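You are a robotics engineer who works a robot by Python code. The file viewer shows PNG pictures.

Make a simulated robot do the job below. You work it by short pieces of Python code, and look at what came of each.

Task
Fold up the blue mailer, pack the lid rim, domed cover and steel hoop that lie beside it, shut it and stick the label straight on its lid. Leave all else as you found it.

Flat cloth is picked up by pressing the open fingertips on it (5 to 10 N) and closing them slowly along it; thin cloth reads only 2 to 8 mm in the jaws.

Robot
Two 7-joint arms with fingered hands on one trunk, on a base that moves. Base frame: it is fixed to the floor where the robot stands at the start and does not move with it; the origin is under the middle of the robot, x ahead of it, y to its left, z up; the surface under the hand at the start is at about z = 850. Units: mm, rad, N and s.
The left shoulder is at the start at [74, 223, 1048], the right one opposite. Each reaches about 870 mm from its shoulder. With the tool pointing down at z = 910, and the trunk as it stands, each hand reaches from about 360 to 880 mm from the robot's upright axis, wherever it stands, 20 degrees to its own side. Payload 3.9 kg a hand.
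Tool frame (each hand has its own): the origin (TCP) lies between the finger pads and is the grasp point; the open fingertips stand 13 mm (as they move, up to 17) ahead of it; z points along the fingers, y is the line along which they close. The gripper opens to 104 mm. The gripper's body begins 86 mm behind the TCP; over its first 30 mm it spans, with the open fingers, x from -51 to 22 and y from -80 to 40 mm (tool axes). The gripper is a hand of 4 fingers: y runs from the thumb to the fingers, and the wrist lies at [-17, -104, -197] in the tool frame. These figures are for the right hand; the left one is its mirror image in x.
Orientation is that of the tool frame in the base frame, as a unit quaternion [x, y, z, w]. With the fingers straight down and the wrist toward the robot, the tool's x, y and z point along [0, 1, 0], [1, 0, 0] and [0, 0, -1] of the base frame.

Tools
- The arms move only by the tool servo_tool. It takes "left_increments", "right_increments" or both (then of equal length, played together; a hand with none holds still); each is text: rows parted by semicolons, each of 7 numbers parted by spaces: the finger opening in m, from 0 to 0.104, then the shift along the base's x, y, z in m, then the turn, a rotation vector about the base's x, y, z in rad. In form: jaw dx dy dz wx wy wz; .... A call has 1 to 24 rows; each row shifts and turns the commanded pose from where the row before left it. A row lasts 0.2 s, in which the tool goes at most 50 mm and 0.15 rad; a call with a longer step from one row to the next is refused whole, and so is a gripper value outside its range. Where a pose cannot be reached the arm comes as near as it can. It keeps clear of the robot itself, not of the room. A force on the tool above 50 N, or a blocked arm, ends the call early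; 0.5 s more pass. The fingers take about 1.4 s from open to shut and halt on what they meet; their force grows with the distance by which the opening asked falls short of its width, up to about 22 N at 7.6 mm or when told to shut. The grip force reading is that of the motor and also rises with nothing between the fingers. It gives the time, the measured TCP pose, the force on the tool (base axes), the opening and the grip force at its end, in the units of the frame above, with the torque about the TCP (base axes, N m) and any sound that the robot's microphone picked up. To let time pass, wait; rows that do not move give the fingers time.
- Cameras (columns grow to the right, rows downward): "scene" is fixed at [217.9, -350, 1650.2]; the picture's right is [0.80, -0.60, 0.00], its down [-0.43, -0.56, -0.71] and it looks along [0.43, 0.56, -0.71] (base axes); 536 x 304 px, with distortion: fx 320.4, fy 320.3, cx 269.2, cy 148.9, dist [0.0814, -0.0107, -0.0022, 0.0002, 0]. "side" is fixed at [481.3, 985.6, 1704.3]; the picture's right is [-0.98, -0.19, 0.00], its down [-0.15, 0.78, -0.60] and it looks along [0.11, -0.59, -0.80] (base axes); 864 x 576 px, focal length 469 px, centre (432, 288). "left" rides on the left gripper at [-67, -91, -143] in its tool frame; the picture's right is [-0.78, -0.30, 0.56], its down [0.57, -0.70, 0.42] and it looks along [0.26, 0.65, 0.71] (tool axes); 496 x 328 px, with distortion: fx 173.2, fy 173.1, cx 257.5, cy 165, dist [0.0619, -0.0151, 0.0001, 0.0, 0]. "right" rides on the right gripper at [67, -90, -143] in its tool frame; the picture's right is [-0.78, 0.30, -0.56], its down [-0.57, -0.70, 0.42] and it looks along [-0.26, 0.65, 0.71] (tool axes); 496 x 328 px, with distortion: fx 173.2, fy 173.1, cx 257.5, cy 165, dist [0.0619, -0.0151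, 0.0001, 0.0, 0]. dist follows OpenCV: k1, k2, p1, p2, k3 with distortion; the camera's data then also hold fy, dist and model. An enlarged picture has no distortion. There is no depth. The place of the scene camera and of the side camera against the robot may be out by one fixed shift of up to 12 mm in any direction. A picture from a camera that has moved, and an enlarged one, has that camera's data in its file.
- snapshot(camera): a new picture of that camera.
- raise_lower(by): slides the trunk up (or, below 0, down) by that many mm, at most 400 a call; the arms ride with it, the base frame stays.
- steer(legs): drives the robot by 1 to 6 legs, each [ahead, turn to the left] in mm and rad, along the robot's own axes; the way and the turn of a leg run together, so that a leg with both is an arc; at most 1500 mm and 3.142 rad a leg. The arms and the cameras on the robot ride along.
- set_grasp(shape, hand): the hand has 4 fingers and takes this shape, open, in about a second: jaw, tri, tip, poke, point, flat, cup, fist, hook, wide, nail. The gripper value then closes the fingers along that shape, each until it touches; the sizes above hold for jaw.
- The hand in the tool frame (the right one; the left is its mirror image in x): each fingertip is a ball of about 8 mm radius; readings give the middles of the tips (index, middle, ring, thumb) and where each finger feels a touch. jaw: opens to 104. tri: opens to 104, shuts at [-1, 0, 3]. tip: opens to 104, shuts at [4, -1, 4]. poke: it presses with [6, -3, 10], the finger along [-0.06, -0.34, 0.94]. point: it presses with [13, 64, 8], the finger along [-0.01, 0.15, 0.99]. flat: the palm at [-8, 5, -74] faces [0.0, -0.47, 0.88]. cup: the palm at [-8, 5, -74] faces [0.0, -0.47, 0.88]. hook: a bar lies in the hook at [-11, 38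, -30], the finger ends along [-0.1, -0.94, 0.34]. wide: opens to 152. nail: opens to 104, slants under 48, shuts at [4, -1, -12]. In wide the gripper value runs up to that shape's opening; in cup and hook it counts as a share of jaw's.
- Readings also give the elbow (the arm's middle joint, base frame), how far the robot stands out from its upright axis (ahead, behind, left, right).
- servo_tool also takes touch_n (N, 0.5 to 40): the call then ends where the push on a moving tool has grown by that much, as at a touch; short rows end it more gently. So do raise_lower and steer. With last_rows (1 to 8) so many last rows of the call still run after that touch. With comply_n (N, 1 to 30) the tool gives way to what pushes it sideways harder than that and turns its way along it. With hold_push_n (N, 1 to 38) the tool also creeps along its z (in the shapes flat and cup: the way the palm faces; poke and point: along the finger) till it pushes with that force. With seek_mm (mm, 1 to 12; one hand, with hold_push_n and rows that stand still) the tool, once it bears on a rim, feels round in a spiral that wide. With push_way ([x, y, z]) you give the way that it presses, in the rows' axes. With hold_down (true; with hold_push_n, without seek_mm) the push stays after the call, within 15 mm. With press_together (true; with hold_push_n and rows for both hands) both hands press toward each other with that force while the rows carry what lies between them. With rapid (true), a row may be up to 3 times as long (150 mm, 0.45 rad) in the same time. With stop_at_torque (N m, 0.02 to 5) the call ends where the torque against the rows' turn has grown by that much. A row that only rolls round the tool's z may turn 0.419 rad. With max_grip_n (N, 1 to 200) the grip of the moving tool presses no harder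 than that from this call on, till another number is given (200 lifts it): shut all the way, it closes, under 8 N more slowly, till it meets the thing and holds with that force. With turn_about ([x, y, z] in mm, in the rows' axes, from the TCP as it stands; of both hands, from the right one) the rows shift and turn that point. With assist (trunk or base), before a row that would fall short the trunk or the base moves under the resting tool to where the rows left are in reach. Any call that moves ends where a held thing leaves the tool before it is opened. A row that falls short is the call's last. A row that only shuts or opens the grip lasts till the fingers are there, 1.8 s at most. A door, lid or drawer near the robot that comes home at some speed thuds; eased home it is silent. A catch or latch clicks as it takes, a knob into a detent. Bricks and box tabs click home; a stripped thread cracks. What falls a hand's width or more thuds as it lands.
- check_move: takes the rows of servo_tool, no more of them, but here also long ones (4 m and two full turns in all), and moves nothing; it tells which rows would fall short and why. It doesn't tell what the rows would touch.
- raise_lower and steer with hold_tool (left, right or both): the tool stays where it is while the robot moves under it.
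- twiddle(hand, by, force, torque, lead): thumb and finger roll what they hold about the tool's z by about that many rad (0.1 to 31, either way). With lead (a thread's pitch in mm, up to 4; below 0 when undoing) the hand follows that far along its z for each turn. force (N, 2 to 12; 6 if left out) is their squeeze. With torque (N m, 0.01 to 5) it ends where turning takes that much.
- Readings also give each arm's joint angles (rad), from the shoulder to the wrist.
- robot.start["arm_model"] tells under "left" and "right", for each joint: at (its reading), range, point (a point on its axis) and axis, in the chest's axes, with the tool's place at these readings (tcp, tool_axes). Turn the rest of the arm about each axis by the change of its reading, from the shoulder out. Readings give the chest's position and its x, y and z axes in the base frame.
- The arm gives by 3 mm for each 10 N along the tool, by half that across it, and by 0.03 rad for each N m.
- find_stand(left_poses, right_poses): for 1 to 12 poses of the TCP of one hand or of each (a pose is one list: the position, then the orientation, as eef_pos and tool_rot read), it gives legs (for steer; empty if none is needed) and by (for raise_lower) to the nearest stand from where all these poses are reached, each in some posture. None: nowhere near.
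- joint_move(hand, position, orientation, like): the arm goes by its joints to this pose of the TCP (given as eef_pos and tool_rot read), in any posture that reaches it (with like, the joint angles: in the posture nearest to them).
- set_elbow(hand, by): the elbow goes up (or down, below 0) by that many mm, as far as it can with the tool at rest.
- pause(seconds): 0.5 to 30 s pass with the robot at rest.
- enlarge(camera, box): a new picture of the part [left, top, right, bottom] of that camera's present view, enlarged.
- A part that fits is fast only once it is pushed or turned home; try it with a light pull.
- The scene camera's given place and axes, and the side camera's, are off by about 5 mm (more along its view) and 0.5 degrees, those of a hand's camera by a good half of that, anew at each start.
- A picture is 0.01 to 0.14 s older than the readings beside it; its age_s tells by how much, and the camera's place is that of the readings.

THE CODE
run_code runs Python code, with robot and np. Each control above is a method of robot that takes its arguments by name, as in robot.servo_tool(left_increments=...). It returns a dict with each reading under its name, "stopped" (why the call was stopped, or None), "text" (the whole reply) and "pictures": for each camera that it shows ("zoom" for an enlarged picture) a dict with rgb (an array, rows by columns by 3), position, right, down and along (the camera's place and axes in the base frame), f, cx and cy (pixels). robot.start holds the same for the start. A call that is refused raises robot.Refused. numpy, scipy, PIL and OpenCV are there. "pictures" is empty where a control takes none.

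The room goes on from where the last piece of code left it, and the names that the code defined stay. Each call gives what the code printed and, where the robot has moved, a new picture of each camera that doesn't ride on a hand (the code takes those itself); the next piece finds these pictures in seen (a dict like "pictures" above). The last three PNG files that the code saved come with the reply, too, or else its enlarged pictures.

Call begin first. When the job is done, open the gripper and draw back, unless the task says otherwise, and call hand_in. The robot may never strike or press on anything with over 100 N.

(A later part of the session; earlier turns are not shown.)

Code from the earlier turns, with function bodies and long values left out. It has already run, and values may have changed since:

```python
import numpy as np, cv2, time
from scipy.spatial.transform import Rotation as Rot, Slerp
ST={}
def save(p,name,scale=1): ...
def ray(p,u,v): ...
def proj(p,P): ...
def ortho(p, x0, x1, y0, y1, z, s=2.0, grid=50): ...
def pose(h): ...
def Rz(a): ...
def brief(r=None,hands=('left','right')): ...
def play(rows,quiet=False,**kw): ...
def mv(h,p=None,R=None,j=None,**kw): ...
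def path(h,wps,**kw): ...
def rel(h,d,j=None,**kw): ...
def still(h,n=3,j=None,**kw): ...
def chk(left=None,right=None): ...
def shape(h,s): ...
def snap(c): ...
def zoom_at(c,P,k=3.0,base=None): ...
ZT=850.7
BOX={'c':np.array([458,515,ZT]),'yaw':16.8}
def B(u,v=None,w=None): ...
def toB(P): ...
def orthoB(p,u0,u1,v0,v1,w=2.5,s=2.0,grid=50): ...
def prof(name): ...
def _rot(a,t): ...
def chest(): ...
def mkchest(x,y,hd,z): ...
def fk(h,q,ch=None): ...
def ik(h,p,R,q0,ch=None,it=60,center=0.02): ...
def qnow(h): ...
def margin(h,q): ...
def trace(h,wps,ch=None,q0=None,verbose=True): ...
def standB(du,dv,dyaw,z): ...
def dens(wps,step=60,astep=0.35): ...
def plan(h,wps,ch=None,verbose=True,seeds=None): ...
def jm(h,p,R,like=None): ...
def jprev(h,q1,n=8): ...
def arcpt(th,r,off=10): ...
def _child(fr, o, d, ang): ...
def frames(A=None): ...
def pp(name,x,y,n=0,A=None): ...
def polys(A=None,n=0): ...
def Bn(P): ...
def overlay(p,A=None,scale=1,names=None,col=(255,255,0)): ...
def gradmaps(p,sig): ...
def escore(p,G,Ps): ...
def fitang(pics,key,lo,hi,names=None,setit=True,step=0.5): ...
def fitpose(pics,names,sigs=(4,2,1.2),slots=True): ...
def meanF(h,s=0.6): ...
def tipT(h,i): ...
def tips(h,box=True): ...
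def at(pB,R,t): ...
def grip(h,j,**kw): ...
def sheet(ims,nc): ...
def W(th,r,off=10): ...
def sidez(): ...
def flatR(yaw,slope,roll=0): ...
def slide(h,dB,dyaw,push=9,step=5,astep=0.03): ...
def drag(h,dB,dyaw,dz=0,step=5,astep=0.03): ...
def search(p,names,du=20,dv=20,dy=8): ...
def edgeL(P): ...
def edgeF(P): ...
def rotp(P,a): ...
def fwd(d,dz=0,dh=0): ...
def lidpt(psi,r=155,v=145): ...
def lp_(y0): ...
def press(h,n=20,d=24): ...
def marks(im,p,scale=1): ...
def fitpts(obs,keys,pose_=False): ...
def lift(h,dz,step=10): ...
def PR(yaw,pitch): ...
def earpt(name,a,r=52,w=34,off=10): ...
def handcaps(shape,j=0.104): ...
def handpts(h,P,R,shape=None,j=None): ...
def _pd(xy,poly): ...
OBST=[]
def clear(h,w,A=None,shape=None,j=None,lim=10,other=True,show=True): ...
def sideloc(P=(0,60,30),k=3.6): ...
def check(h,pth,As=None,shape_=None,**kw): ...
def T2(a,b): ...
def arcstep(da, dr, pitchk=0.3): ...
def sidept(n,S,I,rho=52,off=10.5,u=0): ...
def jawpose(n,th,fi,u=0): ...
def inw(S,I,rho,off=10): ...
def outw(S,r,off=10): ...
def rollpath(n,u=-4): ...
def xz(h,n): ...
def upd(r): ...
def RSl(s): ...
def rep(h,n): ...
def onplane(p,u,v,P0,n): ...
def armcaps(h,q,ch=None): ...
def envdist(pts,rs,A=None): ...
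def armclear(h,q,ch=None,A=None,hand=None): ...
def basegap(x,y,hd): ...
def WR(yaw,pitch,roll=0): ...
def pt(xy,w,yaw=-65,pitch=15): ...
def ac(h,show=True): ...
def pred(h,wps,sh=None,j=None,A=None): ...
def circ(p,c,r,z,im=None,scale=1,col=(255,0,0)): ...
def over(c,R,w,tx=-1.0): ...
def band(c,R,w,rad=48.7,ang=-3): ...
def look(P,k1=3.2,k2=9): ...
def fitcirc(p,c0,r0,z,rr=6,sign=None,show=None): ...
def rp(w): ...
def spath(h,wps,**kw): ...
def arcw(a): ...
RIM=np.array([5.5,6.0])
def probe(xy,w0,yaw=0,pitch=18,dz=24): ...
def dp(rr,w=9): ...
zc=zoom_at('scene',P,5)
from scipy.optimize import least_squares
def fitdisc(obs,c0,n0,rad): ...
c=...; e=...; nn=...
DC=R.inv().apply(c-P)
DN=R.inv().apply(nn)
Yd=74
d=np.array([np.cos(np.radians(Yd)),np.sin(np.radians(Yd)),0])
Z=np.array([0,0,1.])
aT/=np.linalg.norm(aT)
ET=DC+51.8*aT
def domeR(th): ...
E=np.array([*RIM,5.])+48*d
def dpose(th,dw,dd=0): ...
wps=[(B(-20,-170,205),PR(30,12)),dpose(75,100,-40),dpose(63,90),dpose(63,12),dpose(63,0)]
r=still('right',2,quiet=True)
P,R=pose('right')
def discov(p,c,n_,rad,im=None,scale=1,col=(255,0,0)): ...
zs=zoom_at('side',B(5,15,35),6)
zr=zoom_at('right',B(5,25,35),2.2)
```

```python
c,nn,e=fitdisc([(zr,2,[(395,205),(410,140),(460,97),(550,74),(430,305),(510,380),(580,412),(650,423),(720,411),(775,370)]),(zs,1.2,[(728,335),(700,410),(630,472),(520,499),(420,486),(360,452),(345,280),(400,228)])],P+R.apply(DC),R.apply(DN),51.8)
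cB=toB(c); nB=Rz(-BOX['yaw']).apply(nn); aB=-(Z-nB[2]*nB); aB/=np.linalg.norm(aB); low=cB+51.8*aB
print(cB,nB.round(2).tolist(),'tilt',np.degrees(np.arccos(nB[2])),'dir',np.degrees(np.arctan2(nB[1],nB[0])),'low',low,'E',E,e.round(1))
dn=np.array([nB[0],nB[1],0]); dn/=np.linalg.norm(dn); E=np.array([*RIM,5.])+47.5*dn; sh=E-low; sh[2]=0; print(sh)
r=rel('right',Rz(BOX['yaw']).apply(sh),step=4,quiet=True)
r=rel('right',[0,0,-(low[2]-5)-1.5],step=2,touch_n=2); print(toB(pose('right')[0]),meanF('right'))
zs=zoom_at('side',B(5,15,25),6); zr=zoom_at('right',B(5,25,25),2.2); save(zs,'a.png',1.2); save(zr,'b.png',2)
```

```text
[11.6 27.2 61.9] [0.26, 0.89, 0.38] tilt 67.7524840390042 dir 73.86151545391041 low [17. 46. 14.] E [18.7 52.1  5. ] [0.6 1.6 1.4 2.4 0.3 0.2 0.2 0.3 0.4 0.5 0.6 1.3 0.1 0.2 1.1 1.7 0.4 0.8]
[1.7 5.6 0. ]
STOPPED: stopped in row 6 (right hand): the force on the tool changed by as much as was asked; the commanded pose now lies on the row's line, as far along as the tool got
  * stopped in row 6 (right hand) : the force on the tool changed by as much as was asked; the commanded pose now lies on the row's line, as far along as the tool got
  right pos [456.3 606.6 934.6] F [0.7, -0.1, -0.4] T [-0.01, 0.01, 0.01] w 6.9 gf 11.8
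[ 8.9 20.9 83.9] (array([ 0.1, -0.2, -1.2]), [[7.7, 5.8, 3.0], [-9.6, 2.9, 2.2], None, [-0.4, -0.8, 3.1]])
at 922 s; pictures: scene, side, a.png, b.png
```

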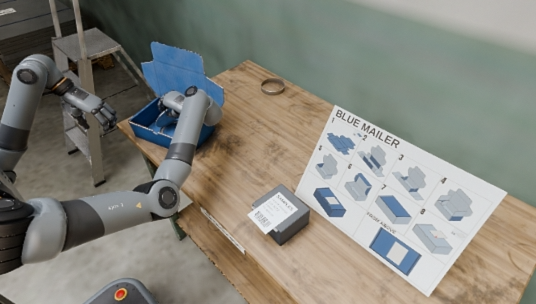

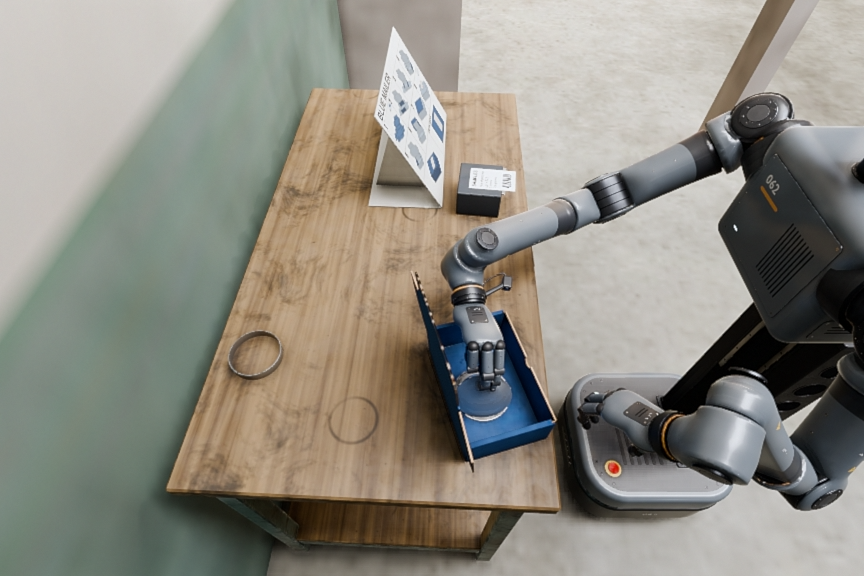

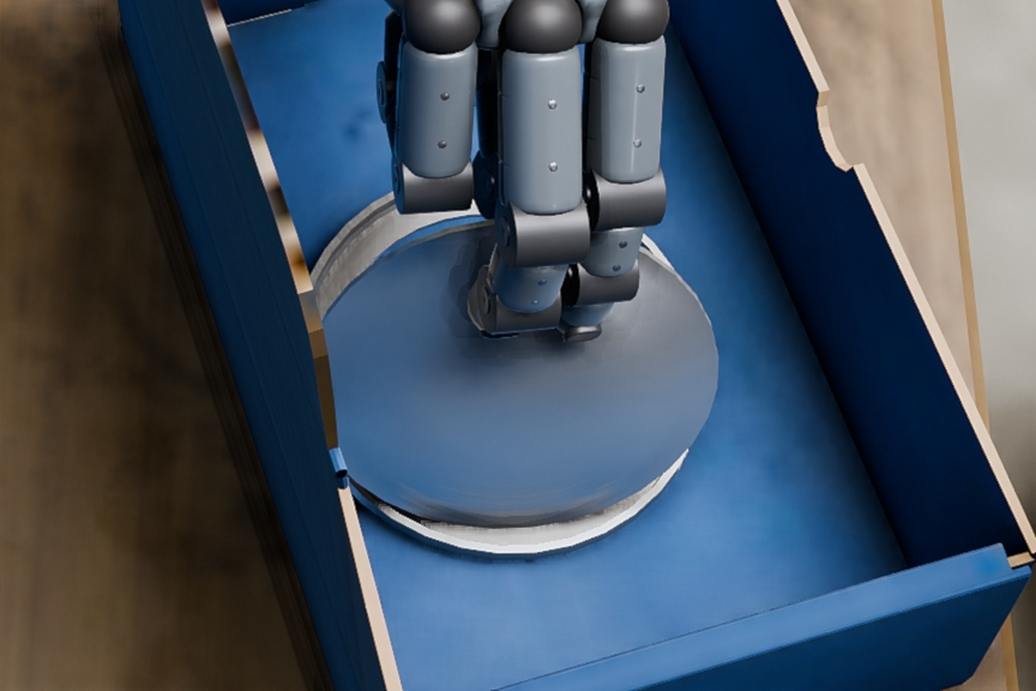

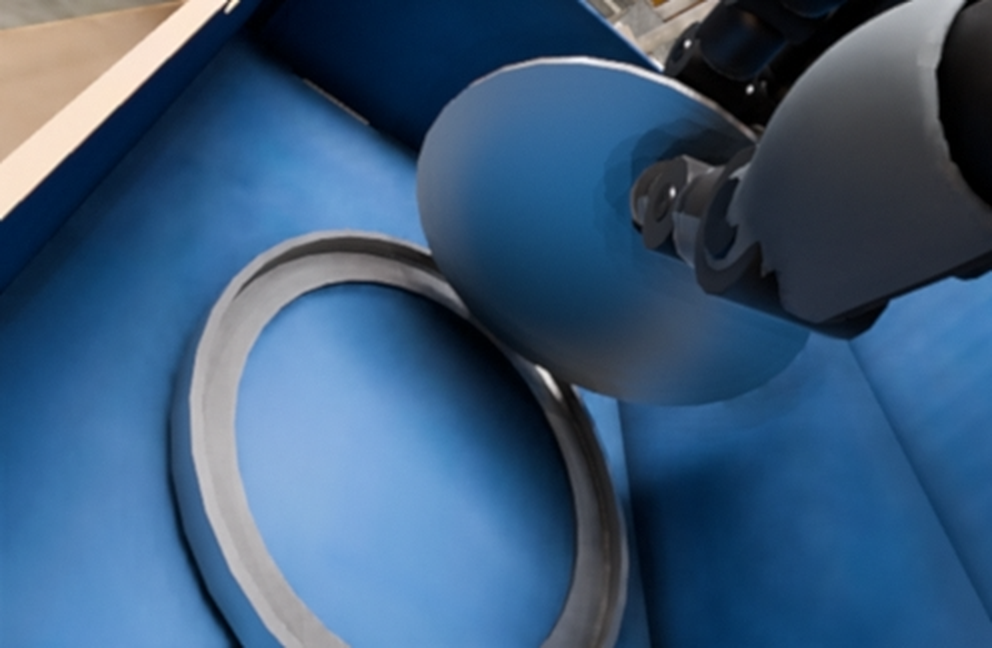

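```python
d=dn.copy(); T=tips('right')[3]; rr=T-E; print(T,rr@d,rr[2],np.hypot(rr@d,rr[2]))
lat=rr-d*(rr@d)-Z*rr[2]; print('lat',lat)
def Tpos(th,s,off=7.3):
    t=np.radians(th); return E+lat+s*(-np.cos(t)*d+np.sin(t)*Z)-off*(np.sin(t)*d+np.cos(t)*Z)
s0=np.sqrt((rr@d)**2+rr[2]**2-7.3**2); th0=np.degrees(np.arctan2(rr[2],-rr@d)+np.arctan2(7.3,s0)); print(s0,th0)
R1=pose('right')[1]; tt=tipT('right',3)
r=spath('right',[at(Tpos(th,s0-1.2),R1,tt) for th in (62,56)],step=3,max_grip_n=7); print(meanF('right'))
ims=[look(B(5,15,30),2.2,6)]
r=play({'right':[[j,0,0,0,0,0,0] for j in (0.010,0.015,0.020,0.020)]}); print(r.get('right_touch'),ST['right_fingertips'][3]); print(meanF('right'))
ims.append(look(B(5,15,30),2.2,6)); save(np.vstack(ims),'a.png')
```

```text
[ 8.3 15.9 78.9] -37.17119757545135 73.88371935218493 82.70732684899002
lat [-0.1  0.   0. ]
82.38453686527384 68.35653575720143
  right pos [457.5 593.2 924.2] F [0.1, -0.3, 0.3] T [0.0, 0.01, 0.01] w 7.1 gf 7.0
(array([ 0. , -0.3,  0.4]), [[8.1, 5.2, 3.7], [-9.7, 3.5, 4.3], None, [-0.3, -1.0, 1.8]])
  right pos [457.4 593.6 923.9] F [0.3, -0.5, 0.1] T [0.02, -0.01, 0.01] w 21.4 gf 0.1
[None, None, None, [-1.1, -14.3, 1.8]] [-0.5, -21.5, 3.6]
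(array([-0.4, -0.2, -0.1]), [None, None, None, [-0.6, -11.2, 2.1]])
at 927 s; pictures: scene, side, a.png
```

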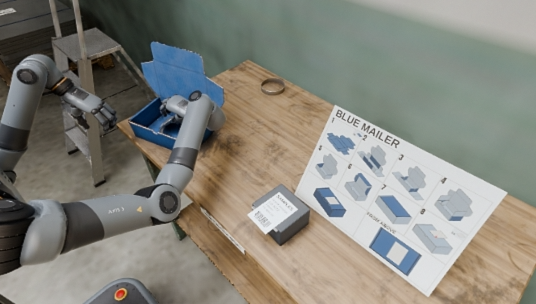

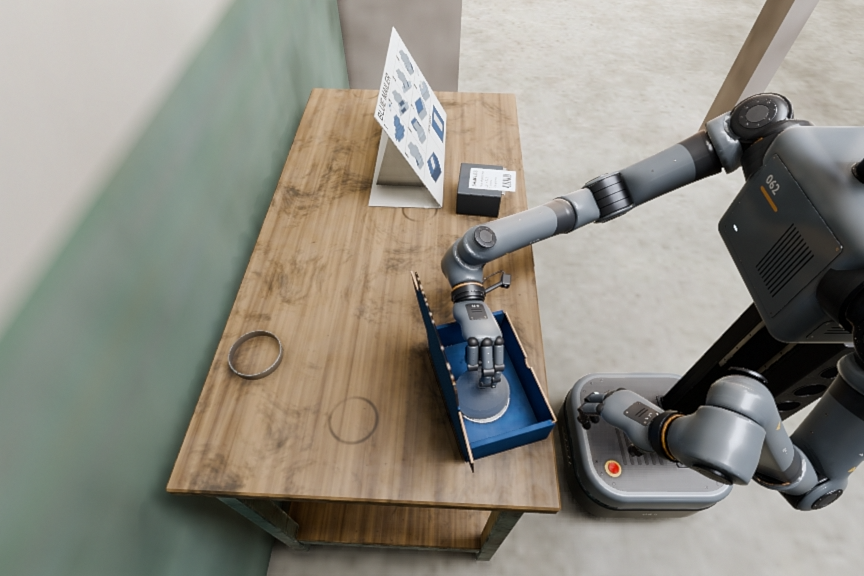

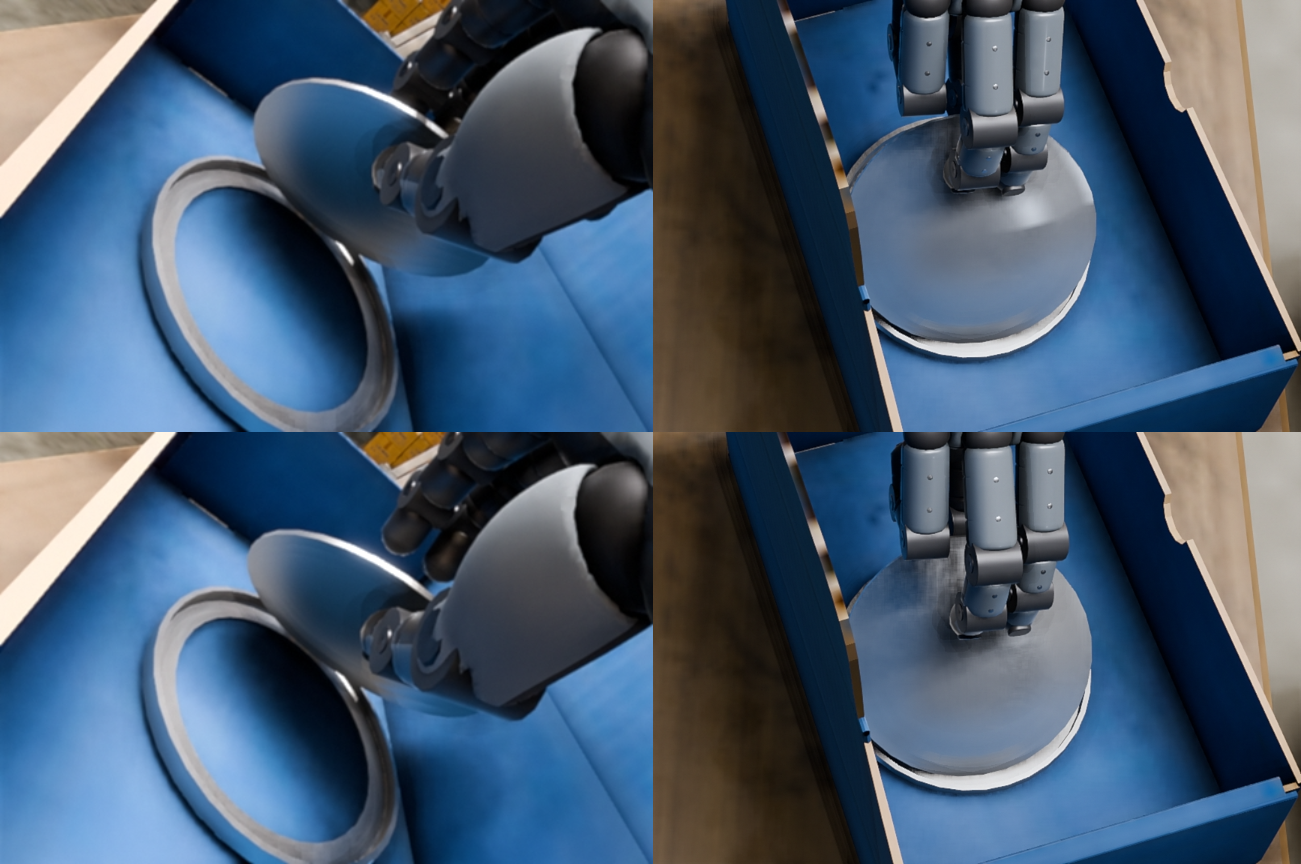

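```python
T=tips('right')[3]; rr=T-E; s1=np.sqrt((rr@d)**2+rr[2]**2-7.3**2); th1=np.degrees(np.arctan2(rr[2],-rr@d)+np.arctan2(7.3,s1)); print(s1,th1)
R1=pose('right')[1]; tt=np.array([0,-18.5,2.8]); axW=Rz(BOX['yaw']).apply(np.cross(Z,d))
def Rp(dp_): return Rot.from_rotvec(axW*np.radians(dp_))*R1   # + = nose down
wps=[at(Tpos(th1+1,94),R1,tt),at(Tpos(40,96),Rp(3),tt),at(Tpos(30,97),Rp(9),tt),at(Tpos(21,98),Rp(15),tt)]
for w in wps: print(toB(w[0]),end=' '); clear('right',w,lim=14)
pred('right',wps[-1:])
r=spath('right',wps[:1],step=3); print(r.get('right_touch'))
ims=[look(B(5,15,30),2.2,6)]; save(np.vstack(ims),'a.png')
```

```text
78.66512921326247 48.53946649499396
[-0.1  0.4 85.5]      clear
[ -3.2 -10.1  74.2]      clear
[ -5.5 -17.9  58.9]      clear
[ -6.9 -23.   43.4]      clear
  0 [0.91, 0.26, -0.62, 1.19, 1.66, -1.19, -1.18] {'card': 288, 'strut': 382, 'disp': 144, 'wall': 511, 'table': 112, 'box': 40, 'h_card': 275, 'h_strut': 370, 'h_wall': 505}
  right pos [457.6 582.7 935.1] F [0.1, -1.2, -0.8] T [-0.01, 0.01, 0.02] w 20.1 gf 0.1
[None, None, None, [-1.2, -11.9, 2.9]]
at 929 s; pictures: scene, side, a.png
```

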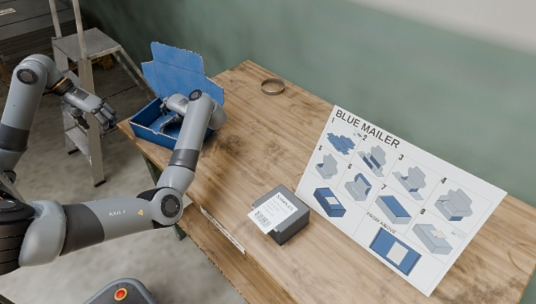

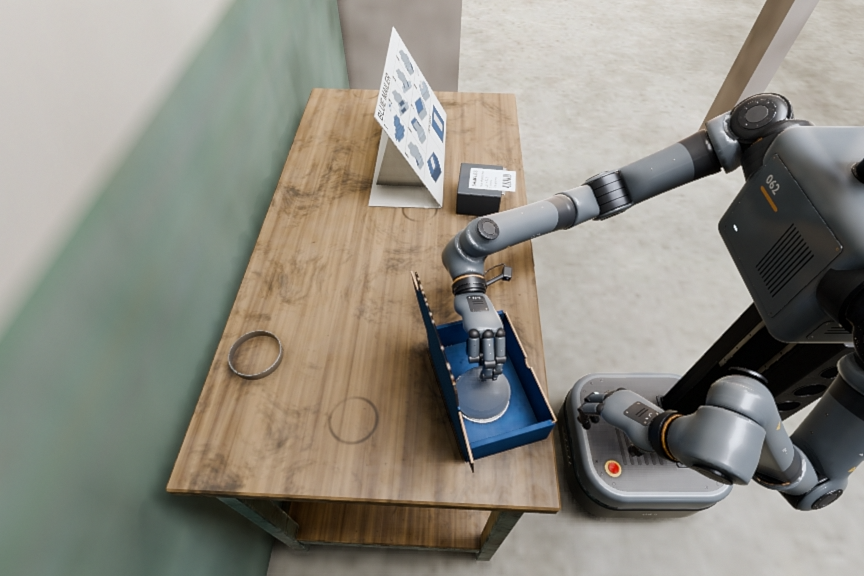

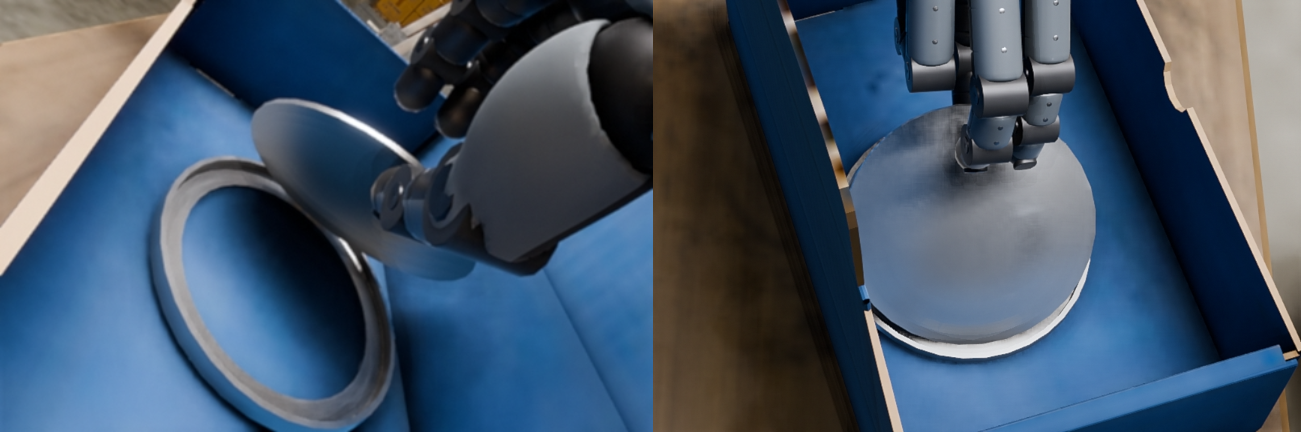

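```python
t2=np.array([0,-22.3,2.8])
wps=[(*at(Tpos(40,96),Rp(3),(tt+t2)/2),0.024),(*at(Tpos(30,96),Rp(9),t2),0.028),(*at(Tpos(19,96),Rp(15),t2),0.028)]
r=spath('right',wps,step=4); print(r.get('right_touch'))
ims=[look(B(5,5,20),2.2,6)]
r=rel('right',Rz(BOX['yaw']).apply(-d*16+[0,0,-3]),step=8); print(r.get('right_touch'))
ims.append(look(B(5,5,20),2.2,6)); save(np.vstack(ims),'a.png')
```

```text
right pos [460.8 566.  892. ] F [-0.3, -0.2, -1.7] T [-0.01, 0.03, 0.03] w 27.2 gf 0.1
[None, None, None, [-1.0, -15.1, -0.8]]
  right pos [462.8 550.1 888.9] F [-0.5, 0.5, -0.5] T [0.03, 0.0, 0.0] w 27.5 gf 0.0
None
at 934 s; pictures: scene, side, a.png
```

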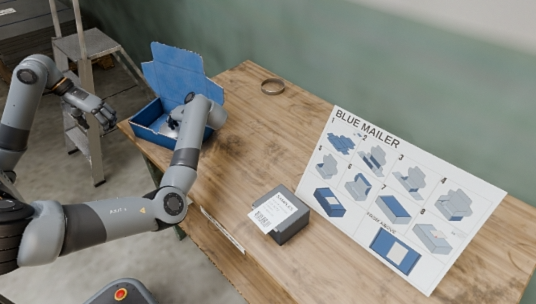

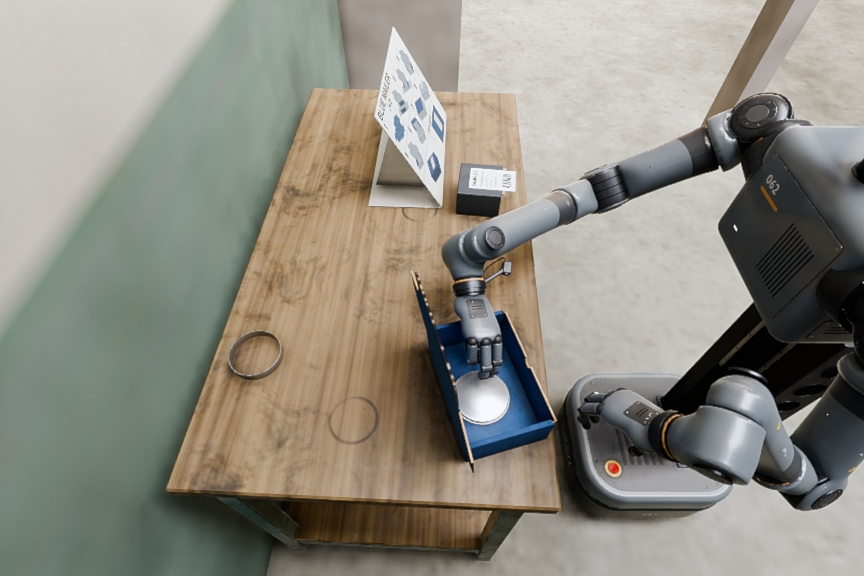

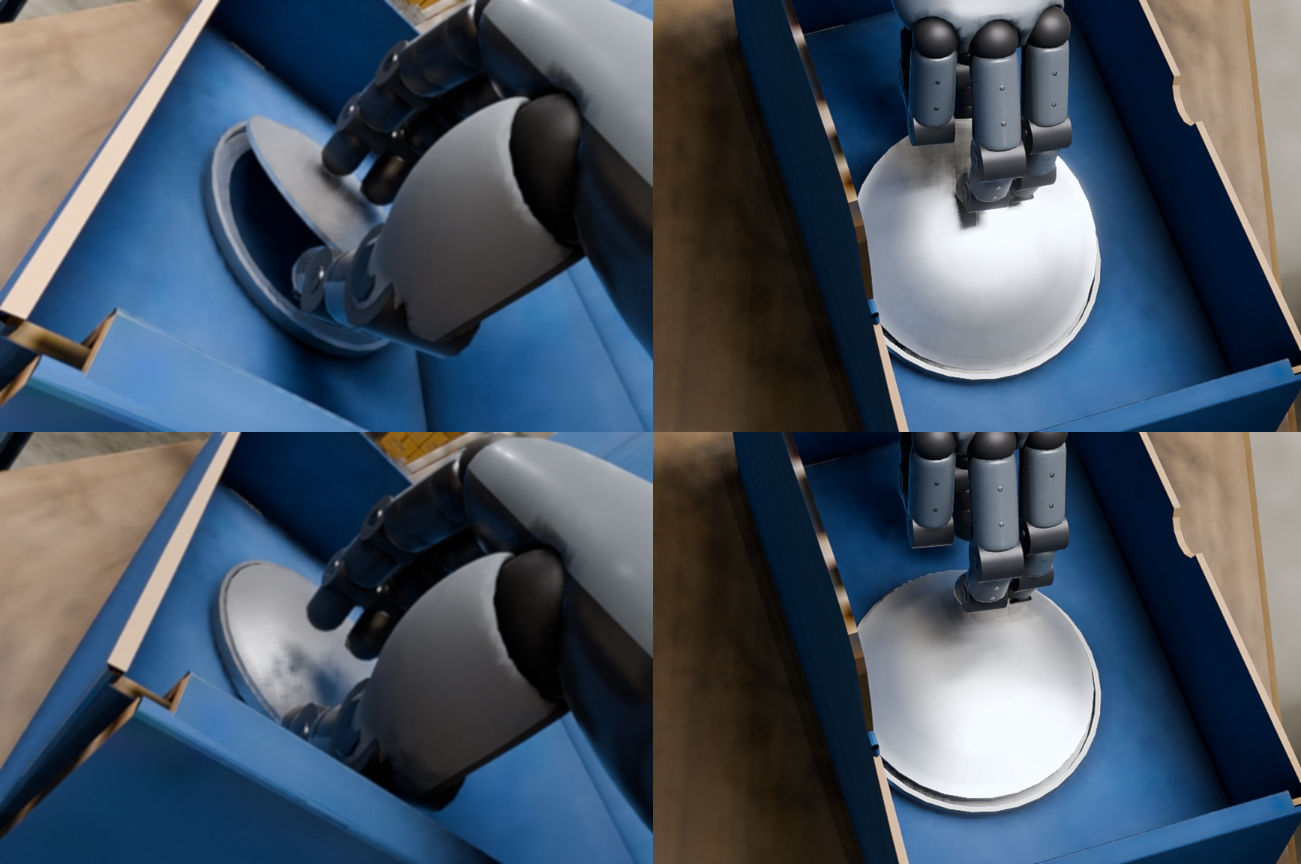

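```python
r=rel('right',[0,0,25],step=8,quiet=True); mv('right',B(0,-30,95),PR(72,8),step=15); 
zs=zoom_at('side',B(5,5,10),8); zr=zoom_at('right',B(5,5,10),2.5)
save(sheet([orthoB(z_,-65,75,-65,75,10,4.5,25) for z_ in (zs,zr)],2),'b.png')
```

```text
right pos [471.  556.6 945.1] F [-0.5, 0.1, -0.8] T [0.0, 0.0, 0.0] w 28.3 gf 0.1
at 937 s; pictures: scene, side, b.png
```

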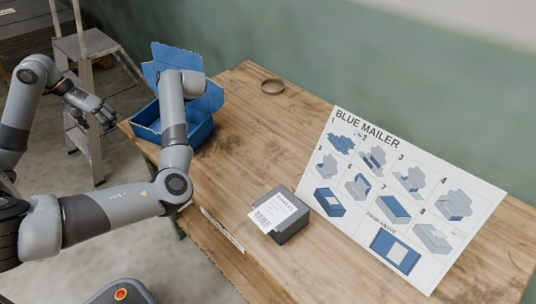

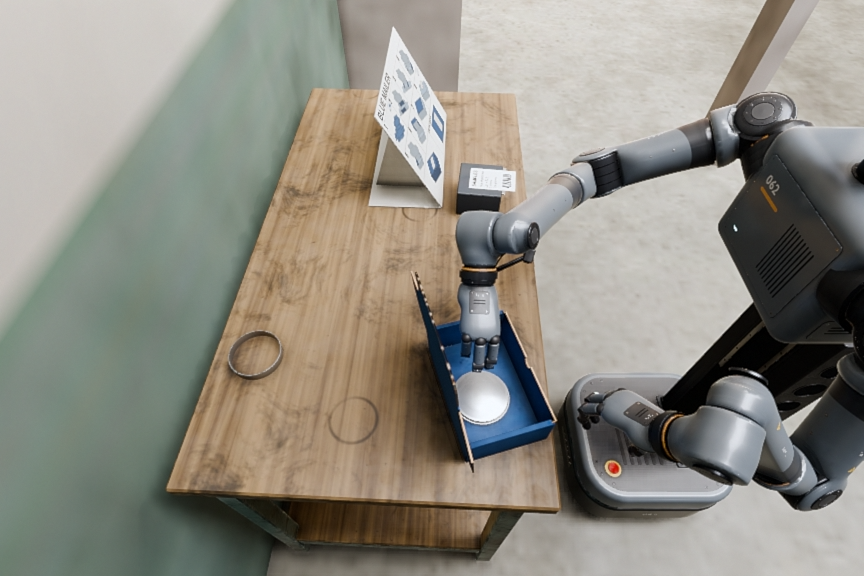

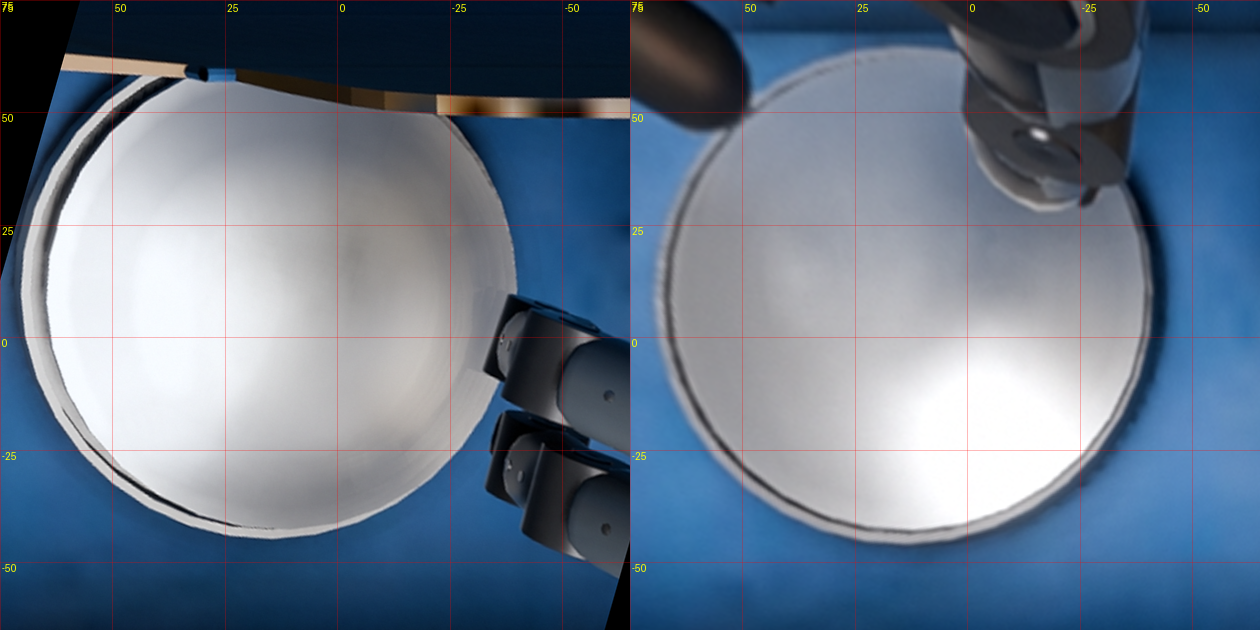

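```python
STK=np.array([9.7,13.7]); OBST[:]=[('hoop',np.array([919.5,596.]),52,ZT+22)]
wps=[(B(-15,-60,150),PR(55,6)),(np.array([520,320,ZT+130]),WR(20,10))]
pred('right',wps); path('right',wps,step=25,max_grip_n=200); shape('right','point')
r=upd(robot.raise_lower(by=45))
zs=zoom_at('side',[919.5,596,860],8); zc=zoom_at('scene',[919.5,596,860],6)
save(sheet([ortho(z_,850,990,525,665,ZT+20,4,25) for z_ in (zs,zc)],2),'a.png')
for ax,ay,hd,z in ((60,390,25,1200),(50,400,32,1200),(70,370,20,1200)):
    ch=mkchest(ax,ay,hd,z); print(ax,ay,hd,z,'gap %.0f'%basegap(ax,ay,hd))
    q=np.array([0.4,0.7,-0.4,1.6,0,-1.5,1.2])
    for w in (pt((760,340),90,20,10),pt((860,480),60,40,12),pt((900,570),40,45,12),pt((900,570),12,45,12),pt((850,450),12,35,12),pt((760,330),12,20,12)):
        for _ in range(2): q,e,pts=ik('right',w[0],w[1],q,ch,it=100)
        print('  %.0f'%e,np.round(q,2).tolist(),'m %.2f'%margin('right',q).min(),{k:v for k,v in armclear('right',q,ch,hand=(*w,'point',0.104)).items() if v<90},end=''); clear('right',w,lim=40,other=False) if ax==60 else print()
```

```text
0 [1.04, 0.51, -0.78, 1.65, 1.24, -1.18, -0.12] {'card': 328, 'strut': 402, 'disp': 154, 'wall': 564, 'table': 188, 'box': 123, 'h_card': 358, 'h_strut': 451, 'h_wall': 551}
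  0 [0.68, 0.94, -0.75, 2.11, 0.52, -1.27, 0.97] {'card': 293, 'strut': 378, 'disp': 170, 'wall': 626, 'table': 206, 'box': 212, 'h_card': 230, 'h_strut': 324, 'h_wall': 526}
  right pos [521.5 320.4 981.5] F [-0.3, 0.3, 0.2] T [-0.03, 0.0, 0.0] w 28.3 gf 0.1
60 390 25 1200 gap 50
  0 [-0.04, 0.99, -0.15, 2.16, 0.46, -1.09, 0.73] m 0.36 {'disp': 68}     clear
  0 [0.54, 0.87, -0.54, 1.55, 0.78, -0.8, 0.3] m 0.97 {'disp': 56, 'box': 75}     clear
  0 [0.84, 0.63, -0.68, 1.09, 0.91, -0.7, 0.08] m 1.03 {'box': 58}     hoop/index_tip:7 hoop/index:19 table/index_tip:29 hoop/thumb_tip:33 hoop/middle:40
  0 [0.83, 0.59, -0.7, 1.02, 0.92, -0.64, 0.05] m 0.98 {'box': 58}     hoop/index:-9 hoop/index_tip:-8 table/index_tip:1 hoop/thumb_tip:12 table/index:13 hoop/middle:19 table/thumb:20 table/thumb_tip:21 table/middle:23 table/middle_tip:24 hoop/thumb:28 table/ring:29 table/ring_tip:30 hoop/ring:32
  0 [0.42, 0.87, -0.56, 1.57, 0.62, -0.72, 0.46] m 0.94 {'disp': 44, 'box': 85}     table/index_tip:1 table/index:13 table/thumb:20 table/thumb_tip:21 table/middle:23 table/middle_tip:24 table/ring:29 table/ring_tip:30
  0 [-0.11, 1.01, -0.31, 2.02, 0.26, -0.82, 0.87] m 0.49 {'disp': 41}     table/index_tip:1 table/index:13 table/thumb:20 table/thumb_tip:21 table/middle:23 table/middle_tip:24 table/ring:29 table/ring_tip:30
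50 400 32 1200 gap 46
  0 [-0.3, 1.02, 0.09, 2.19, 0.51, -1.02, 0.72] m 0.33 {'disp': 81}
  0 [0.36, 1.02, -0.41, 1.62, 0.84, -0.75, 0.32] m 0.89 {'disp': 68, 'box': 76}
  0 [0.69, 0.81, -0.59, 1.22, 0.94, -0.7, 0.11] m 1.18 {'box': 59}
  0 [0.68, 0.77, -0.6, 1.15, 0.94, -0.65, 0.08] m 1.12 {'box': 59}
  0 [0.24, 1.01, -0.42, 1.63, 0.67, -0.67, 0.48] m 0.88 {'disp': 57, 'box': 86}
  0 [-0.36, 1.05, -0.1, 2.04, 0.29, -0.74, 0.89] m 0.47 {'disp': 53}
70 370 20 1200 gap 53
  0 [0.14, 0.9, -0.33, 2.12, 0.4, -1.15, 0.74] m 0.39 {'disp': 54}
  0 [0.66, 0.73, -0.63, 1.48, 0.72, -0.82, 0.31] m 1.04 {'disp': 50, 'box': 76}
  0 [0.96, 0.47, -0.76, 0.95, 0.9, -0.68, 0.07] m 0.87 {'box': 58}
  0 [0.96, 0.43, -0.78, 0.87, 0.92, -0.62, 0.03] m 0.83 {'box': 57}
  0 [0.55, 0.74, -0.66, 1.51, 0.57, -0.74, 0.47] m 1.01 {'disp': 36, 'box': 86}
  0 [0.06, 0.92, -0.46, 1.99, 0.22, -0.89, 0.85] m 0.52 {'disp': 29}
at 943 s; pictures: scene, side, a.png
```

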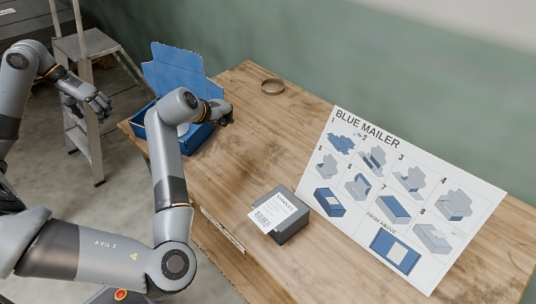

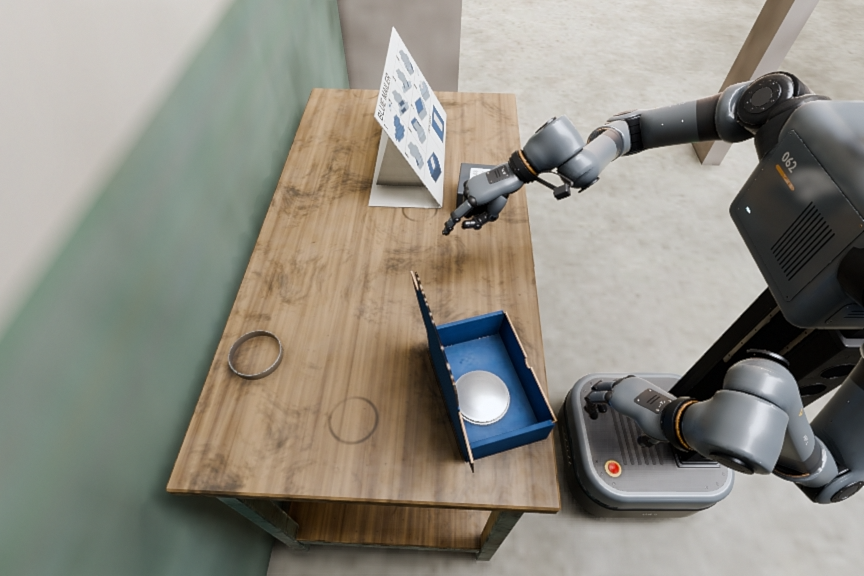

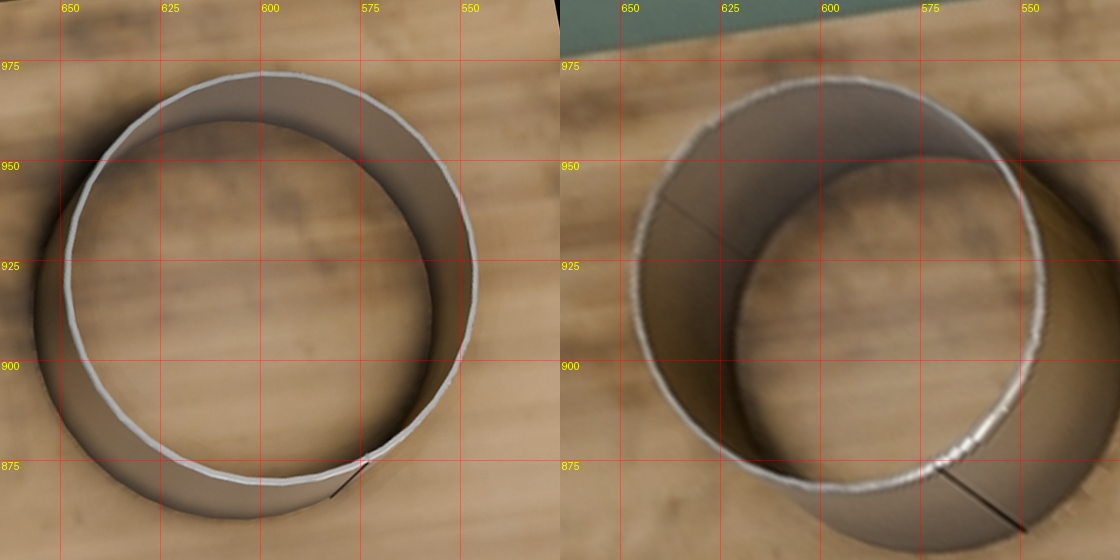

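```python
w=pt((730,330),130,15,10); pred('right',[w]); mv('right',*w)
r=upd(robot.steer(legs=[[0,0.205],[160,0],[0,0.09]],hold_tool='right')); brief(r); print(ST['robot x, y, heading'],ST['chest position']); ac('right'); ac('left')
wps=[pt((800,380),90,28,12),pt((860,480),60,40,12),pt((905,578),42,45,12),pt((905,578),13,45,12)]
pred('right',wps)
for w in wps[:3]:
    r=mv('right',*w,step=20); o=ac('right')
    if min(o.values())<30: break
```

```text
0 [0.82, 0.64, -0.7, 1.41, 0.49, -1.03, 0.7] {'card': 172, 'strut': 264, 'disp': 137, 'wall': 479, 'table': 195, 'box': 180, 'h_card': 150, 'h_strut': 241, 'h_wall': 361}
  right pos [674.6 300.3 969.5] F [-0.3, -0.3, 0.8] T [0.0, -0.03, 0.03] w 95.8 gf 0.0
  left pos [272.6 801.9 987.8] F [0.6, 0.2, 0.3] T [0.03, 0.03, -0.03] w 54.3 gf 0.0
  right pos [675.3 302.7 969.5] F [0.2, 0.5, 0.3] T [-0.01, 0.01, 0.0] w 95.8 gf 0.0
[49.6, 392.9, 0.484] [49.8, 394.6, 1228.7]
   right q [-0.22, 1.08, -0.05, 2.28, 0.41, -1.12, 0.9] elbow [315.0, -6.6, 1087.5] {'card': 171, 'strut': 264, 'disp': 121, 'wall': 479, 'table': 189, 'box': 180, 'h_card': 151, 'h_strut': 242, 'h_wall': 360}
   left q [-0.04, 0.29, 0.26, 2.5, 0.99, -1.99, -0.52] elbow [-21.5, 712.4, 949.8] {'card': 821, 'strut': 917, 'disp': 683, 'wall': 758, 'table': 256, 'box': 232, 'h_card': 746, 'h_strut': 841, 'h_wall': 689}
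  0 [0.06, 1.09, -0.28, 1.93, 0.57, -0.82, 0.66] {'card': 129, 'strut': 224, 'disp': 100, 'wall': 392, 'table': 170, 'box': 145, 'h_card': 131, 'h_strut': 226, 'h_wall': 284}
  0 [0.5, 0.94, -0.58, 1.5, 0.81, -0.69, 0.32] {'card': 151, 'strut': 233, 'disp': 91, 'wall': 298, 'table': 140, 'box': 76, 'h_card': 154, 'h_strut': 248, 'h_wall': 211}
  0 [0.85, 0.65, -0.74, 0.98, 1.0, -0.61, 0.03] {'card': 183, 'strut': 277, 'disp': 151, 'wall': 230, 'table': 122, 'box': 55, 'h_card': 238, 'h_strut': 324, 'h_wall': 153}
  0 [0.85, 0.6, -0.75, 0.89, 1.03, -0.55, -0.03] {'card': 188, 'strut': 282, 'disp': 156, 'wall': 230, 'table': 93, 'box': 52, 'h_card': 241, 'h_strut': 322, 'h_wall': 153}
  right pos [751.7 341.9 931.1] F [-0.1, -0.1, -1.0] T [0.03, -0.03, 0.01] w 95.8 gf 0.0
   right q [0.06, 1.06, -0.26, 1.94, 0.57, -0.84, 0.63] elbow [367.8, 28.2, 1080.3] {'card': 130, 'strut': 224, 'disp': 96, 'wall': 392, 'table': 168, 'box': 144, 'h_card': 133, 'h_strut': 229, 'h_wall': 285}
  right pos [821.6 429.6 895.6] F [-0.3, -0.2, 0.1] T [-0.03, 0.0, 0.03] w 95.8 gf 0.1
   right q [0.48, 0.9, -0.52, 1.5, 0.8, -0.72, 0.27] elbow [439.2, 119.3, 1077.8] {'card': 151, 'strut': 234, 'disp': 83, 'wall': 298, 'table': 139, 'box': 76, 'h_card': 153, 'h_strut': 247, 'h_wall': 211}
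  right pos [872.7 522.9 882. ] F [0.4, -0.6, 1.1] T [-0.02, -0.02, -0.01] w 95.8 gf 0.0
   right q [0.82, 0.63, -0.66, 0.99, 0.95, -0.64, 0.01] elbow [481.7, 231.1, 1092.6] {'card': 184, 'strut': 278, 'disp': 148, 'wall': 230, 'table': 124, 'box': 56, 'h_card': 235, 'h_strut': 321, 'h_wall': 152}
at 957 s; pictures: scene, side
```

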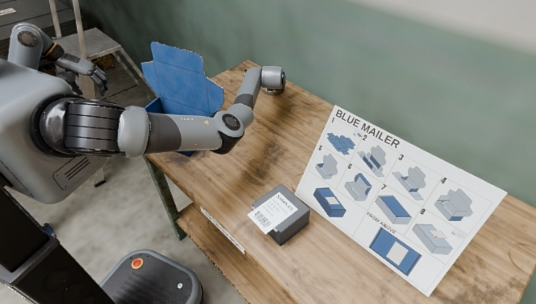

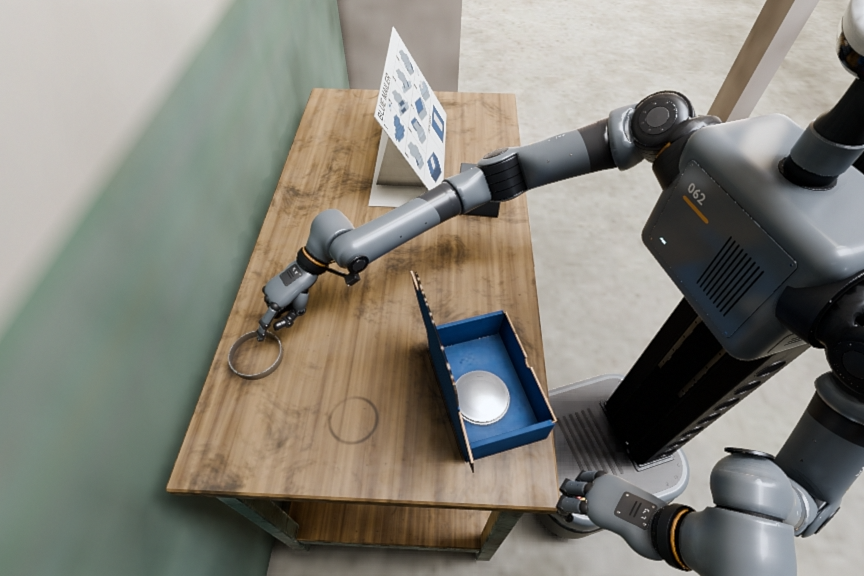

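```python
r=mv('right',*pt((905,578),14,45,10),step=6,touch_n=3); print(tips('right',False)[0])
for w in (pt((850,470),14,36,10),pt((790,380),14,25,10),pt((735,310),14,12,10)):
    r=mv('right',*w,step=10,astep=0.04,touch_n=6); o=ac('right'); print(tips('right',False)[0],r.get('right_touch'))
    if r.get('stopped') or min(o.values())<30: break
rel('right',[5,6,4],quiet=True); rel('right',[0,0,50],step=15,quiet=True)
mv('right',np.array([745,335,ZT+85]),WR(0,0)); shape('right','wide'); grip('right',0.118); ac('right')
zs=zoom_at('side',[765,340,860],8); zc=zoom_at('scene',[765,340,860],6); zr=zoom_at('right',[765,340,860],2.5)
save(sheet([ortho(z_,690,840,265,415,ZT+20,3,25) for z_ in (zs,zc,zr)],3),'a.png')
```

```text
right pos [870.5 526.4 851.8] F [0.0, 0.1, 0.1] T [0.03, 0.0, 0.0] w 95.8 gf 0.0
[904.9 579.6 862.7]
  right pos [808.5 423.6 854.7] F [-0.2, 1.4, 0.6] T [0.02, -0.01, 0.03] w 95.8 gf 0.1
   right q [0.42, 0.84, -0.55, 1.48, 0.66, -0.7, 0.39] elbow [426.0, 119.8, 1057.7] {'card': 153, 'strut': 236, 'disp': 69, 'wall': 313, 'table': 100, 'box': 67, 'h_card': 158, 'h_strut': 247, 'h_wall': 222}
[850.3 471.2 866.1] [[9.2, 56.5, -4.6], None, None, None]
  right pos [742.4 343.4 856.9] F [0.9, 0.5, 0.3] T [0.0, -0.02, 0.0] w 95.8 gf 0.0
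   right q [0.04, 0.92, -0.35, 1.83, 0.37, -0.79, 0.71] elbow [354.3, 46.4, 1047.7] {'card': 134, 'strut': 228, 'disp': 51, 'wall': 401, 'table': 103, 'box': 128, 'h_card': 132, 'h_strut': 227, 'h_wall': 292}
[793.3 379.9 869.2] None
  right pos [676.2 283.3 852.9] F [-0.3, 0.3, -0.4] T [0.02, -0.03, 0.02] w 95.8 gf 0.0
   right q [-0.28, 0.88, -0.21, 2.05, 0.13, -0.9, 0.93] elbow [278.8, 14.9, 1041.3] {'card': 129, 'strut': 223, 'disp': 60, 'wall': 482, 'table': 99, 'box': 152, 'h_card': 129, 'h_strut': 216, 'h_wall': 361}
[734.3 309.5 863.9] None
  right pos [745.9 334.4 935.5] F [0.1, -0.3, 0.4] T [-0.06, 0.01, 0.03] w 95.8 gf 0.0
   right q [0.24, 0.88, -0.28, 1.89, 0.4, -1.4, 0.98] elbow [397.0, 82.3, 1049.9] {'card': 169, 'strut': 264, 'disp': 71, 'wall': 383, 'table': 134, 'box': 92, 'h_card': 173, 'h_strut': 251, 'h_wall': 273}
at 978 s; pictures: scene, side, a.png
```

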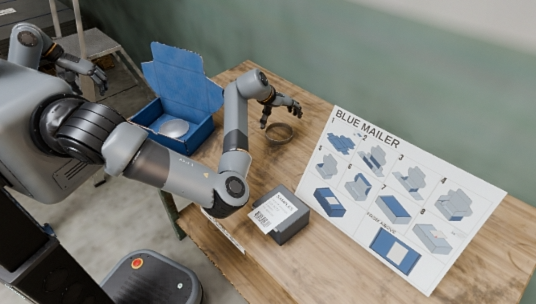

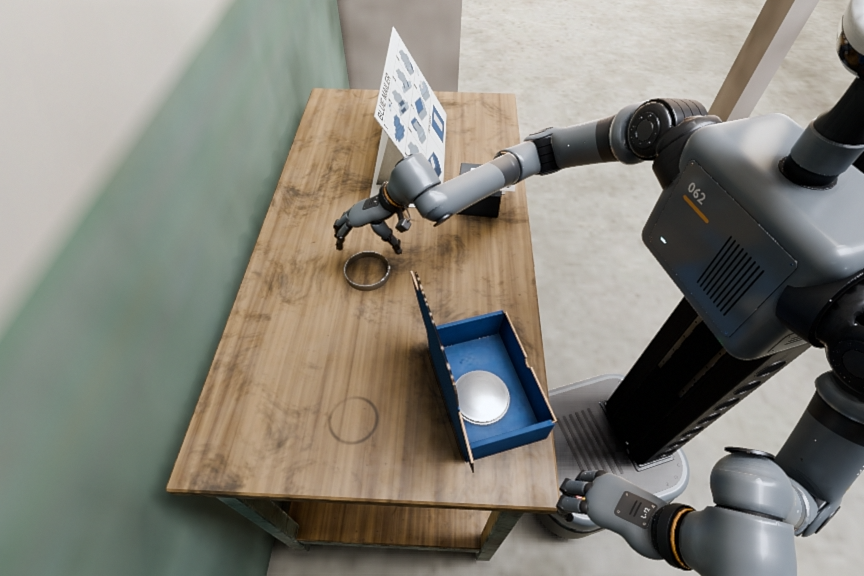

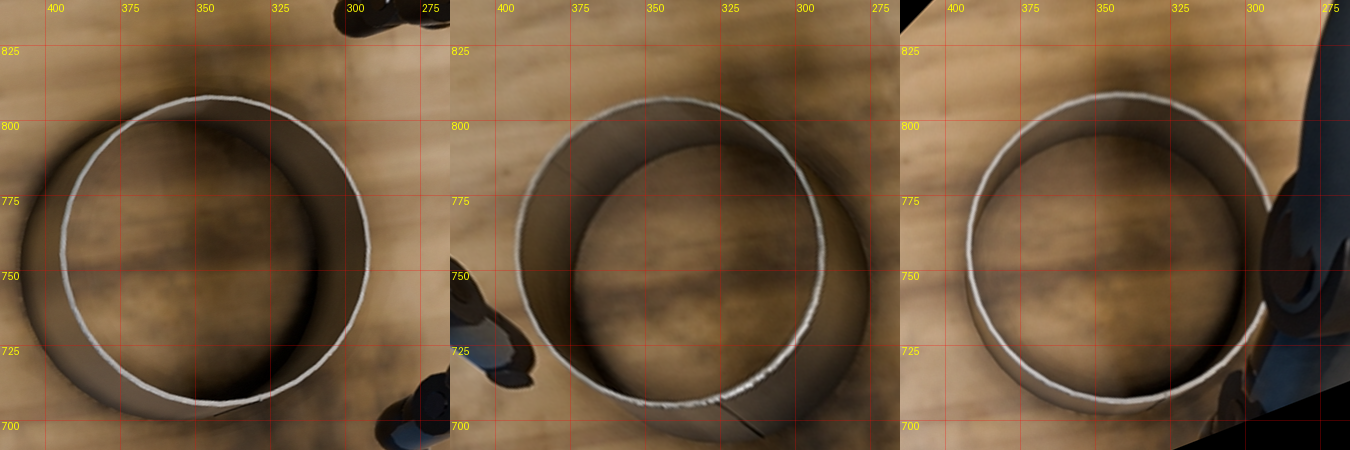

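```python
OBST[:]=[]; c=np.array([757,342.3,0]); R=WR(-8,0.5)
mv('right',*over(c,R,40,-2)); mv('right',*over(c,R,14.5,-2),step=6,touch_n=3); print(pose('right')[0]-over(c,R,14.5,-2)[0], tips('right',False)[:,2]-ZT)
r=play({'right':[[j,0,0,0,0,0,0] for j in (0.112,0.106,0.100,0.094,0.094,0.094)]},max_grip_n=10); print(tips('right',False)[:,2]-ZT, r.get('right_touch'),ST['right_fingertips'])
ims=[look(np.array([757,342,865]),1.8,8)]
r=rel('right',[0,0,14],step=5); print(r.get('right_touch'),ST['right_fingertips']); print(meanF('right',1.0)); print(meanF('right',3.0), ST['right_finger_force'])
ims.append(look(np.array([757,342,875]),1.8,8)); save(np.vstack(ims),'a.png')
```

```text
right pos [757.7 345.4 892.7] F [-0.7, 0.1, 0.2] T [-0.03, 0.01, 0.0] w 118.1 gf 0.1
  right pos [755.  343.8 865.3] F [-1.0, -0.4, 0.1] T [0.0, -0.01, 0.01] w 118.1 gf 0.1
[-2.3 -0.5  0.1] [16.1 15.9 17.9 16.9]
  right pos [755.8 343.9 867.1] F [0.5, 0.3, 4.1] T [0.0, -0.18, 0.0] w 93.8 gf 5.7
[13.7 14.  17.8 14. ] [[10.5, 50.0, -2.2], [-12.2, 51.9, 3.0], None, [1.4, -51.6, -3.0]] [[12.1, 58.2, 3.3], [-11.2, 58.6, 3.1], [-34.0, 54.4, -0.6], [0.0, -58.9, 1.7]]
  right pos [754.2 343.5 879.4] F [0.8, -0.8, -0.9] T [0.01, 0.0, 0.02] w 97.7 gf 10.0
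[[12.0, 51.6, -1.4], [-11.5, 53.8, 2.9], None, [0.9, -49.3, -2.2]] [[12.1, 58.2, 3.3], [-10.5, 59.3, 3.4], [-33.5, 49.2, -0.3], [-0.3, -57.3, 1.5]]
(array([ 0.2, -0.1, -0.7]), [[11.8, 50.7, -1.6], [-12.1, 53.4, 3.8], None, [1.2, -48.9, -2.0]])
(array([-0.1,  0. , -0.5]), [[10.9, 51.4, -1.4], [-12.2, 54.1, 2.6], None, [1.0, -50.2, -0.8]]) 10.1
at 989 s; pictures: scene, side, a.png
```

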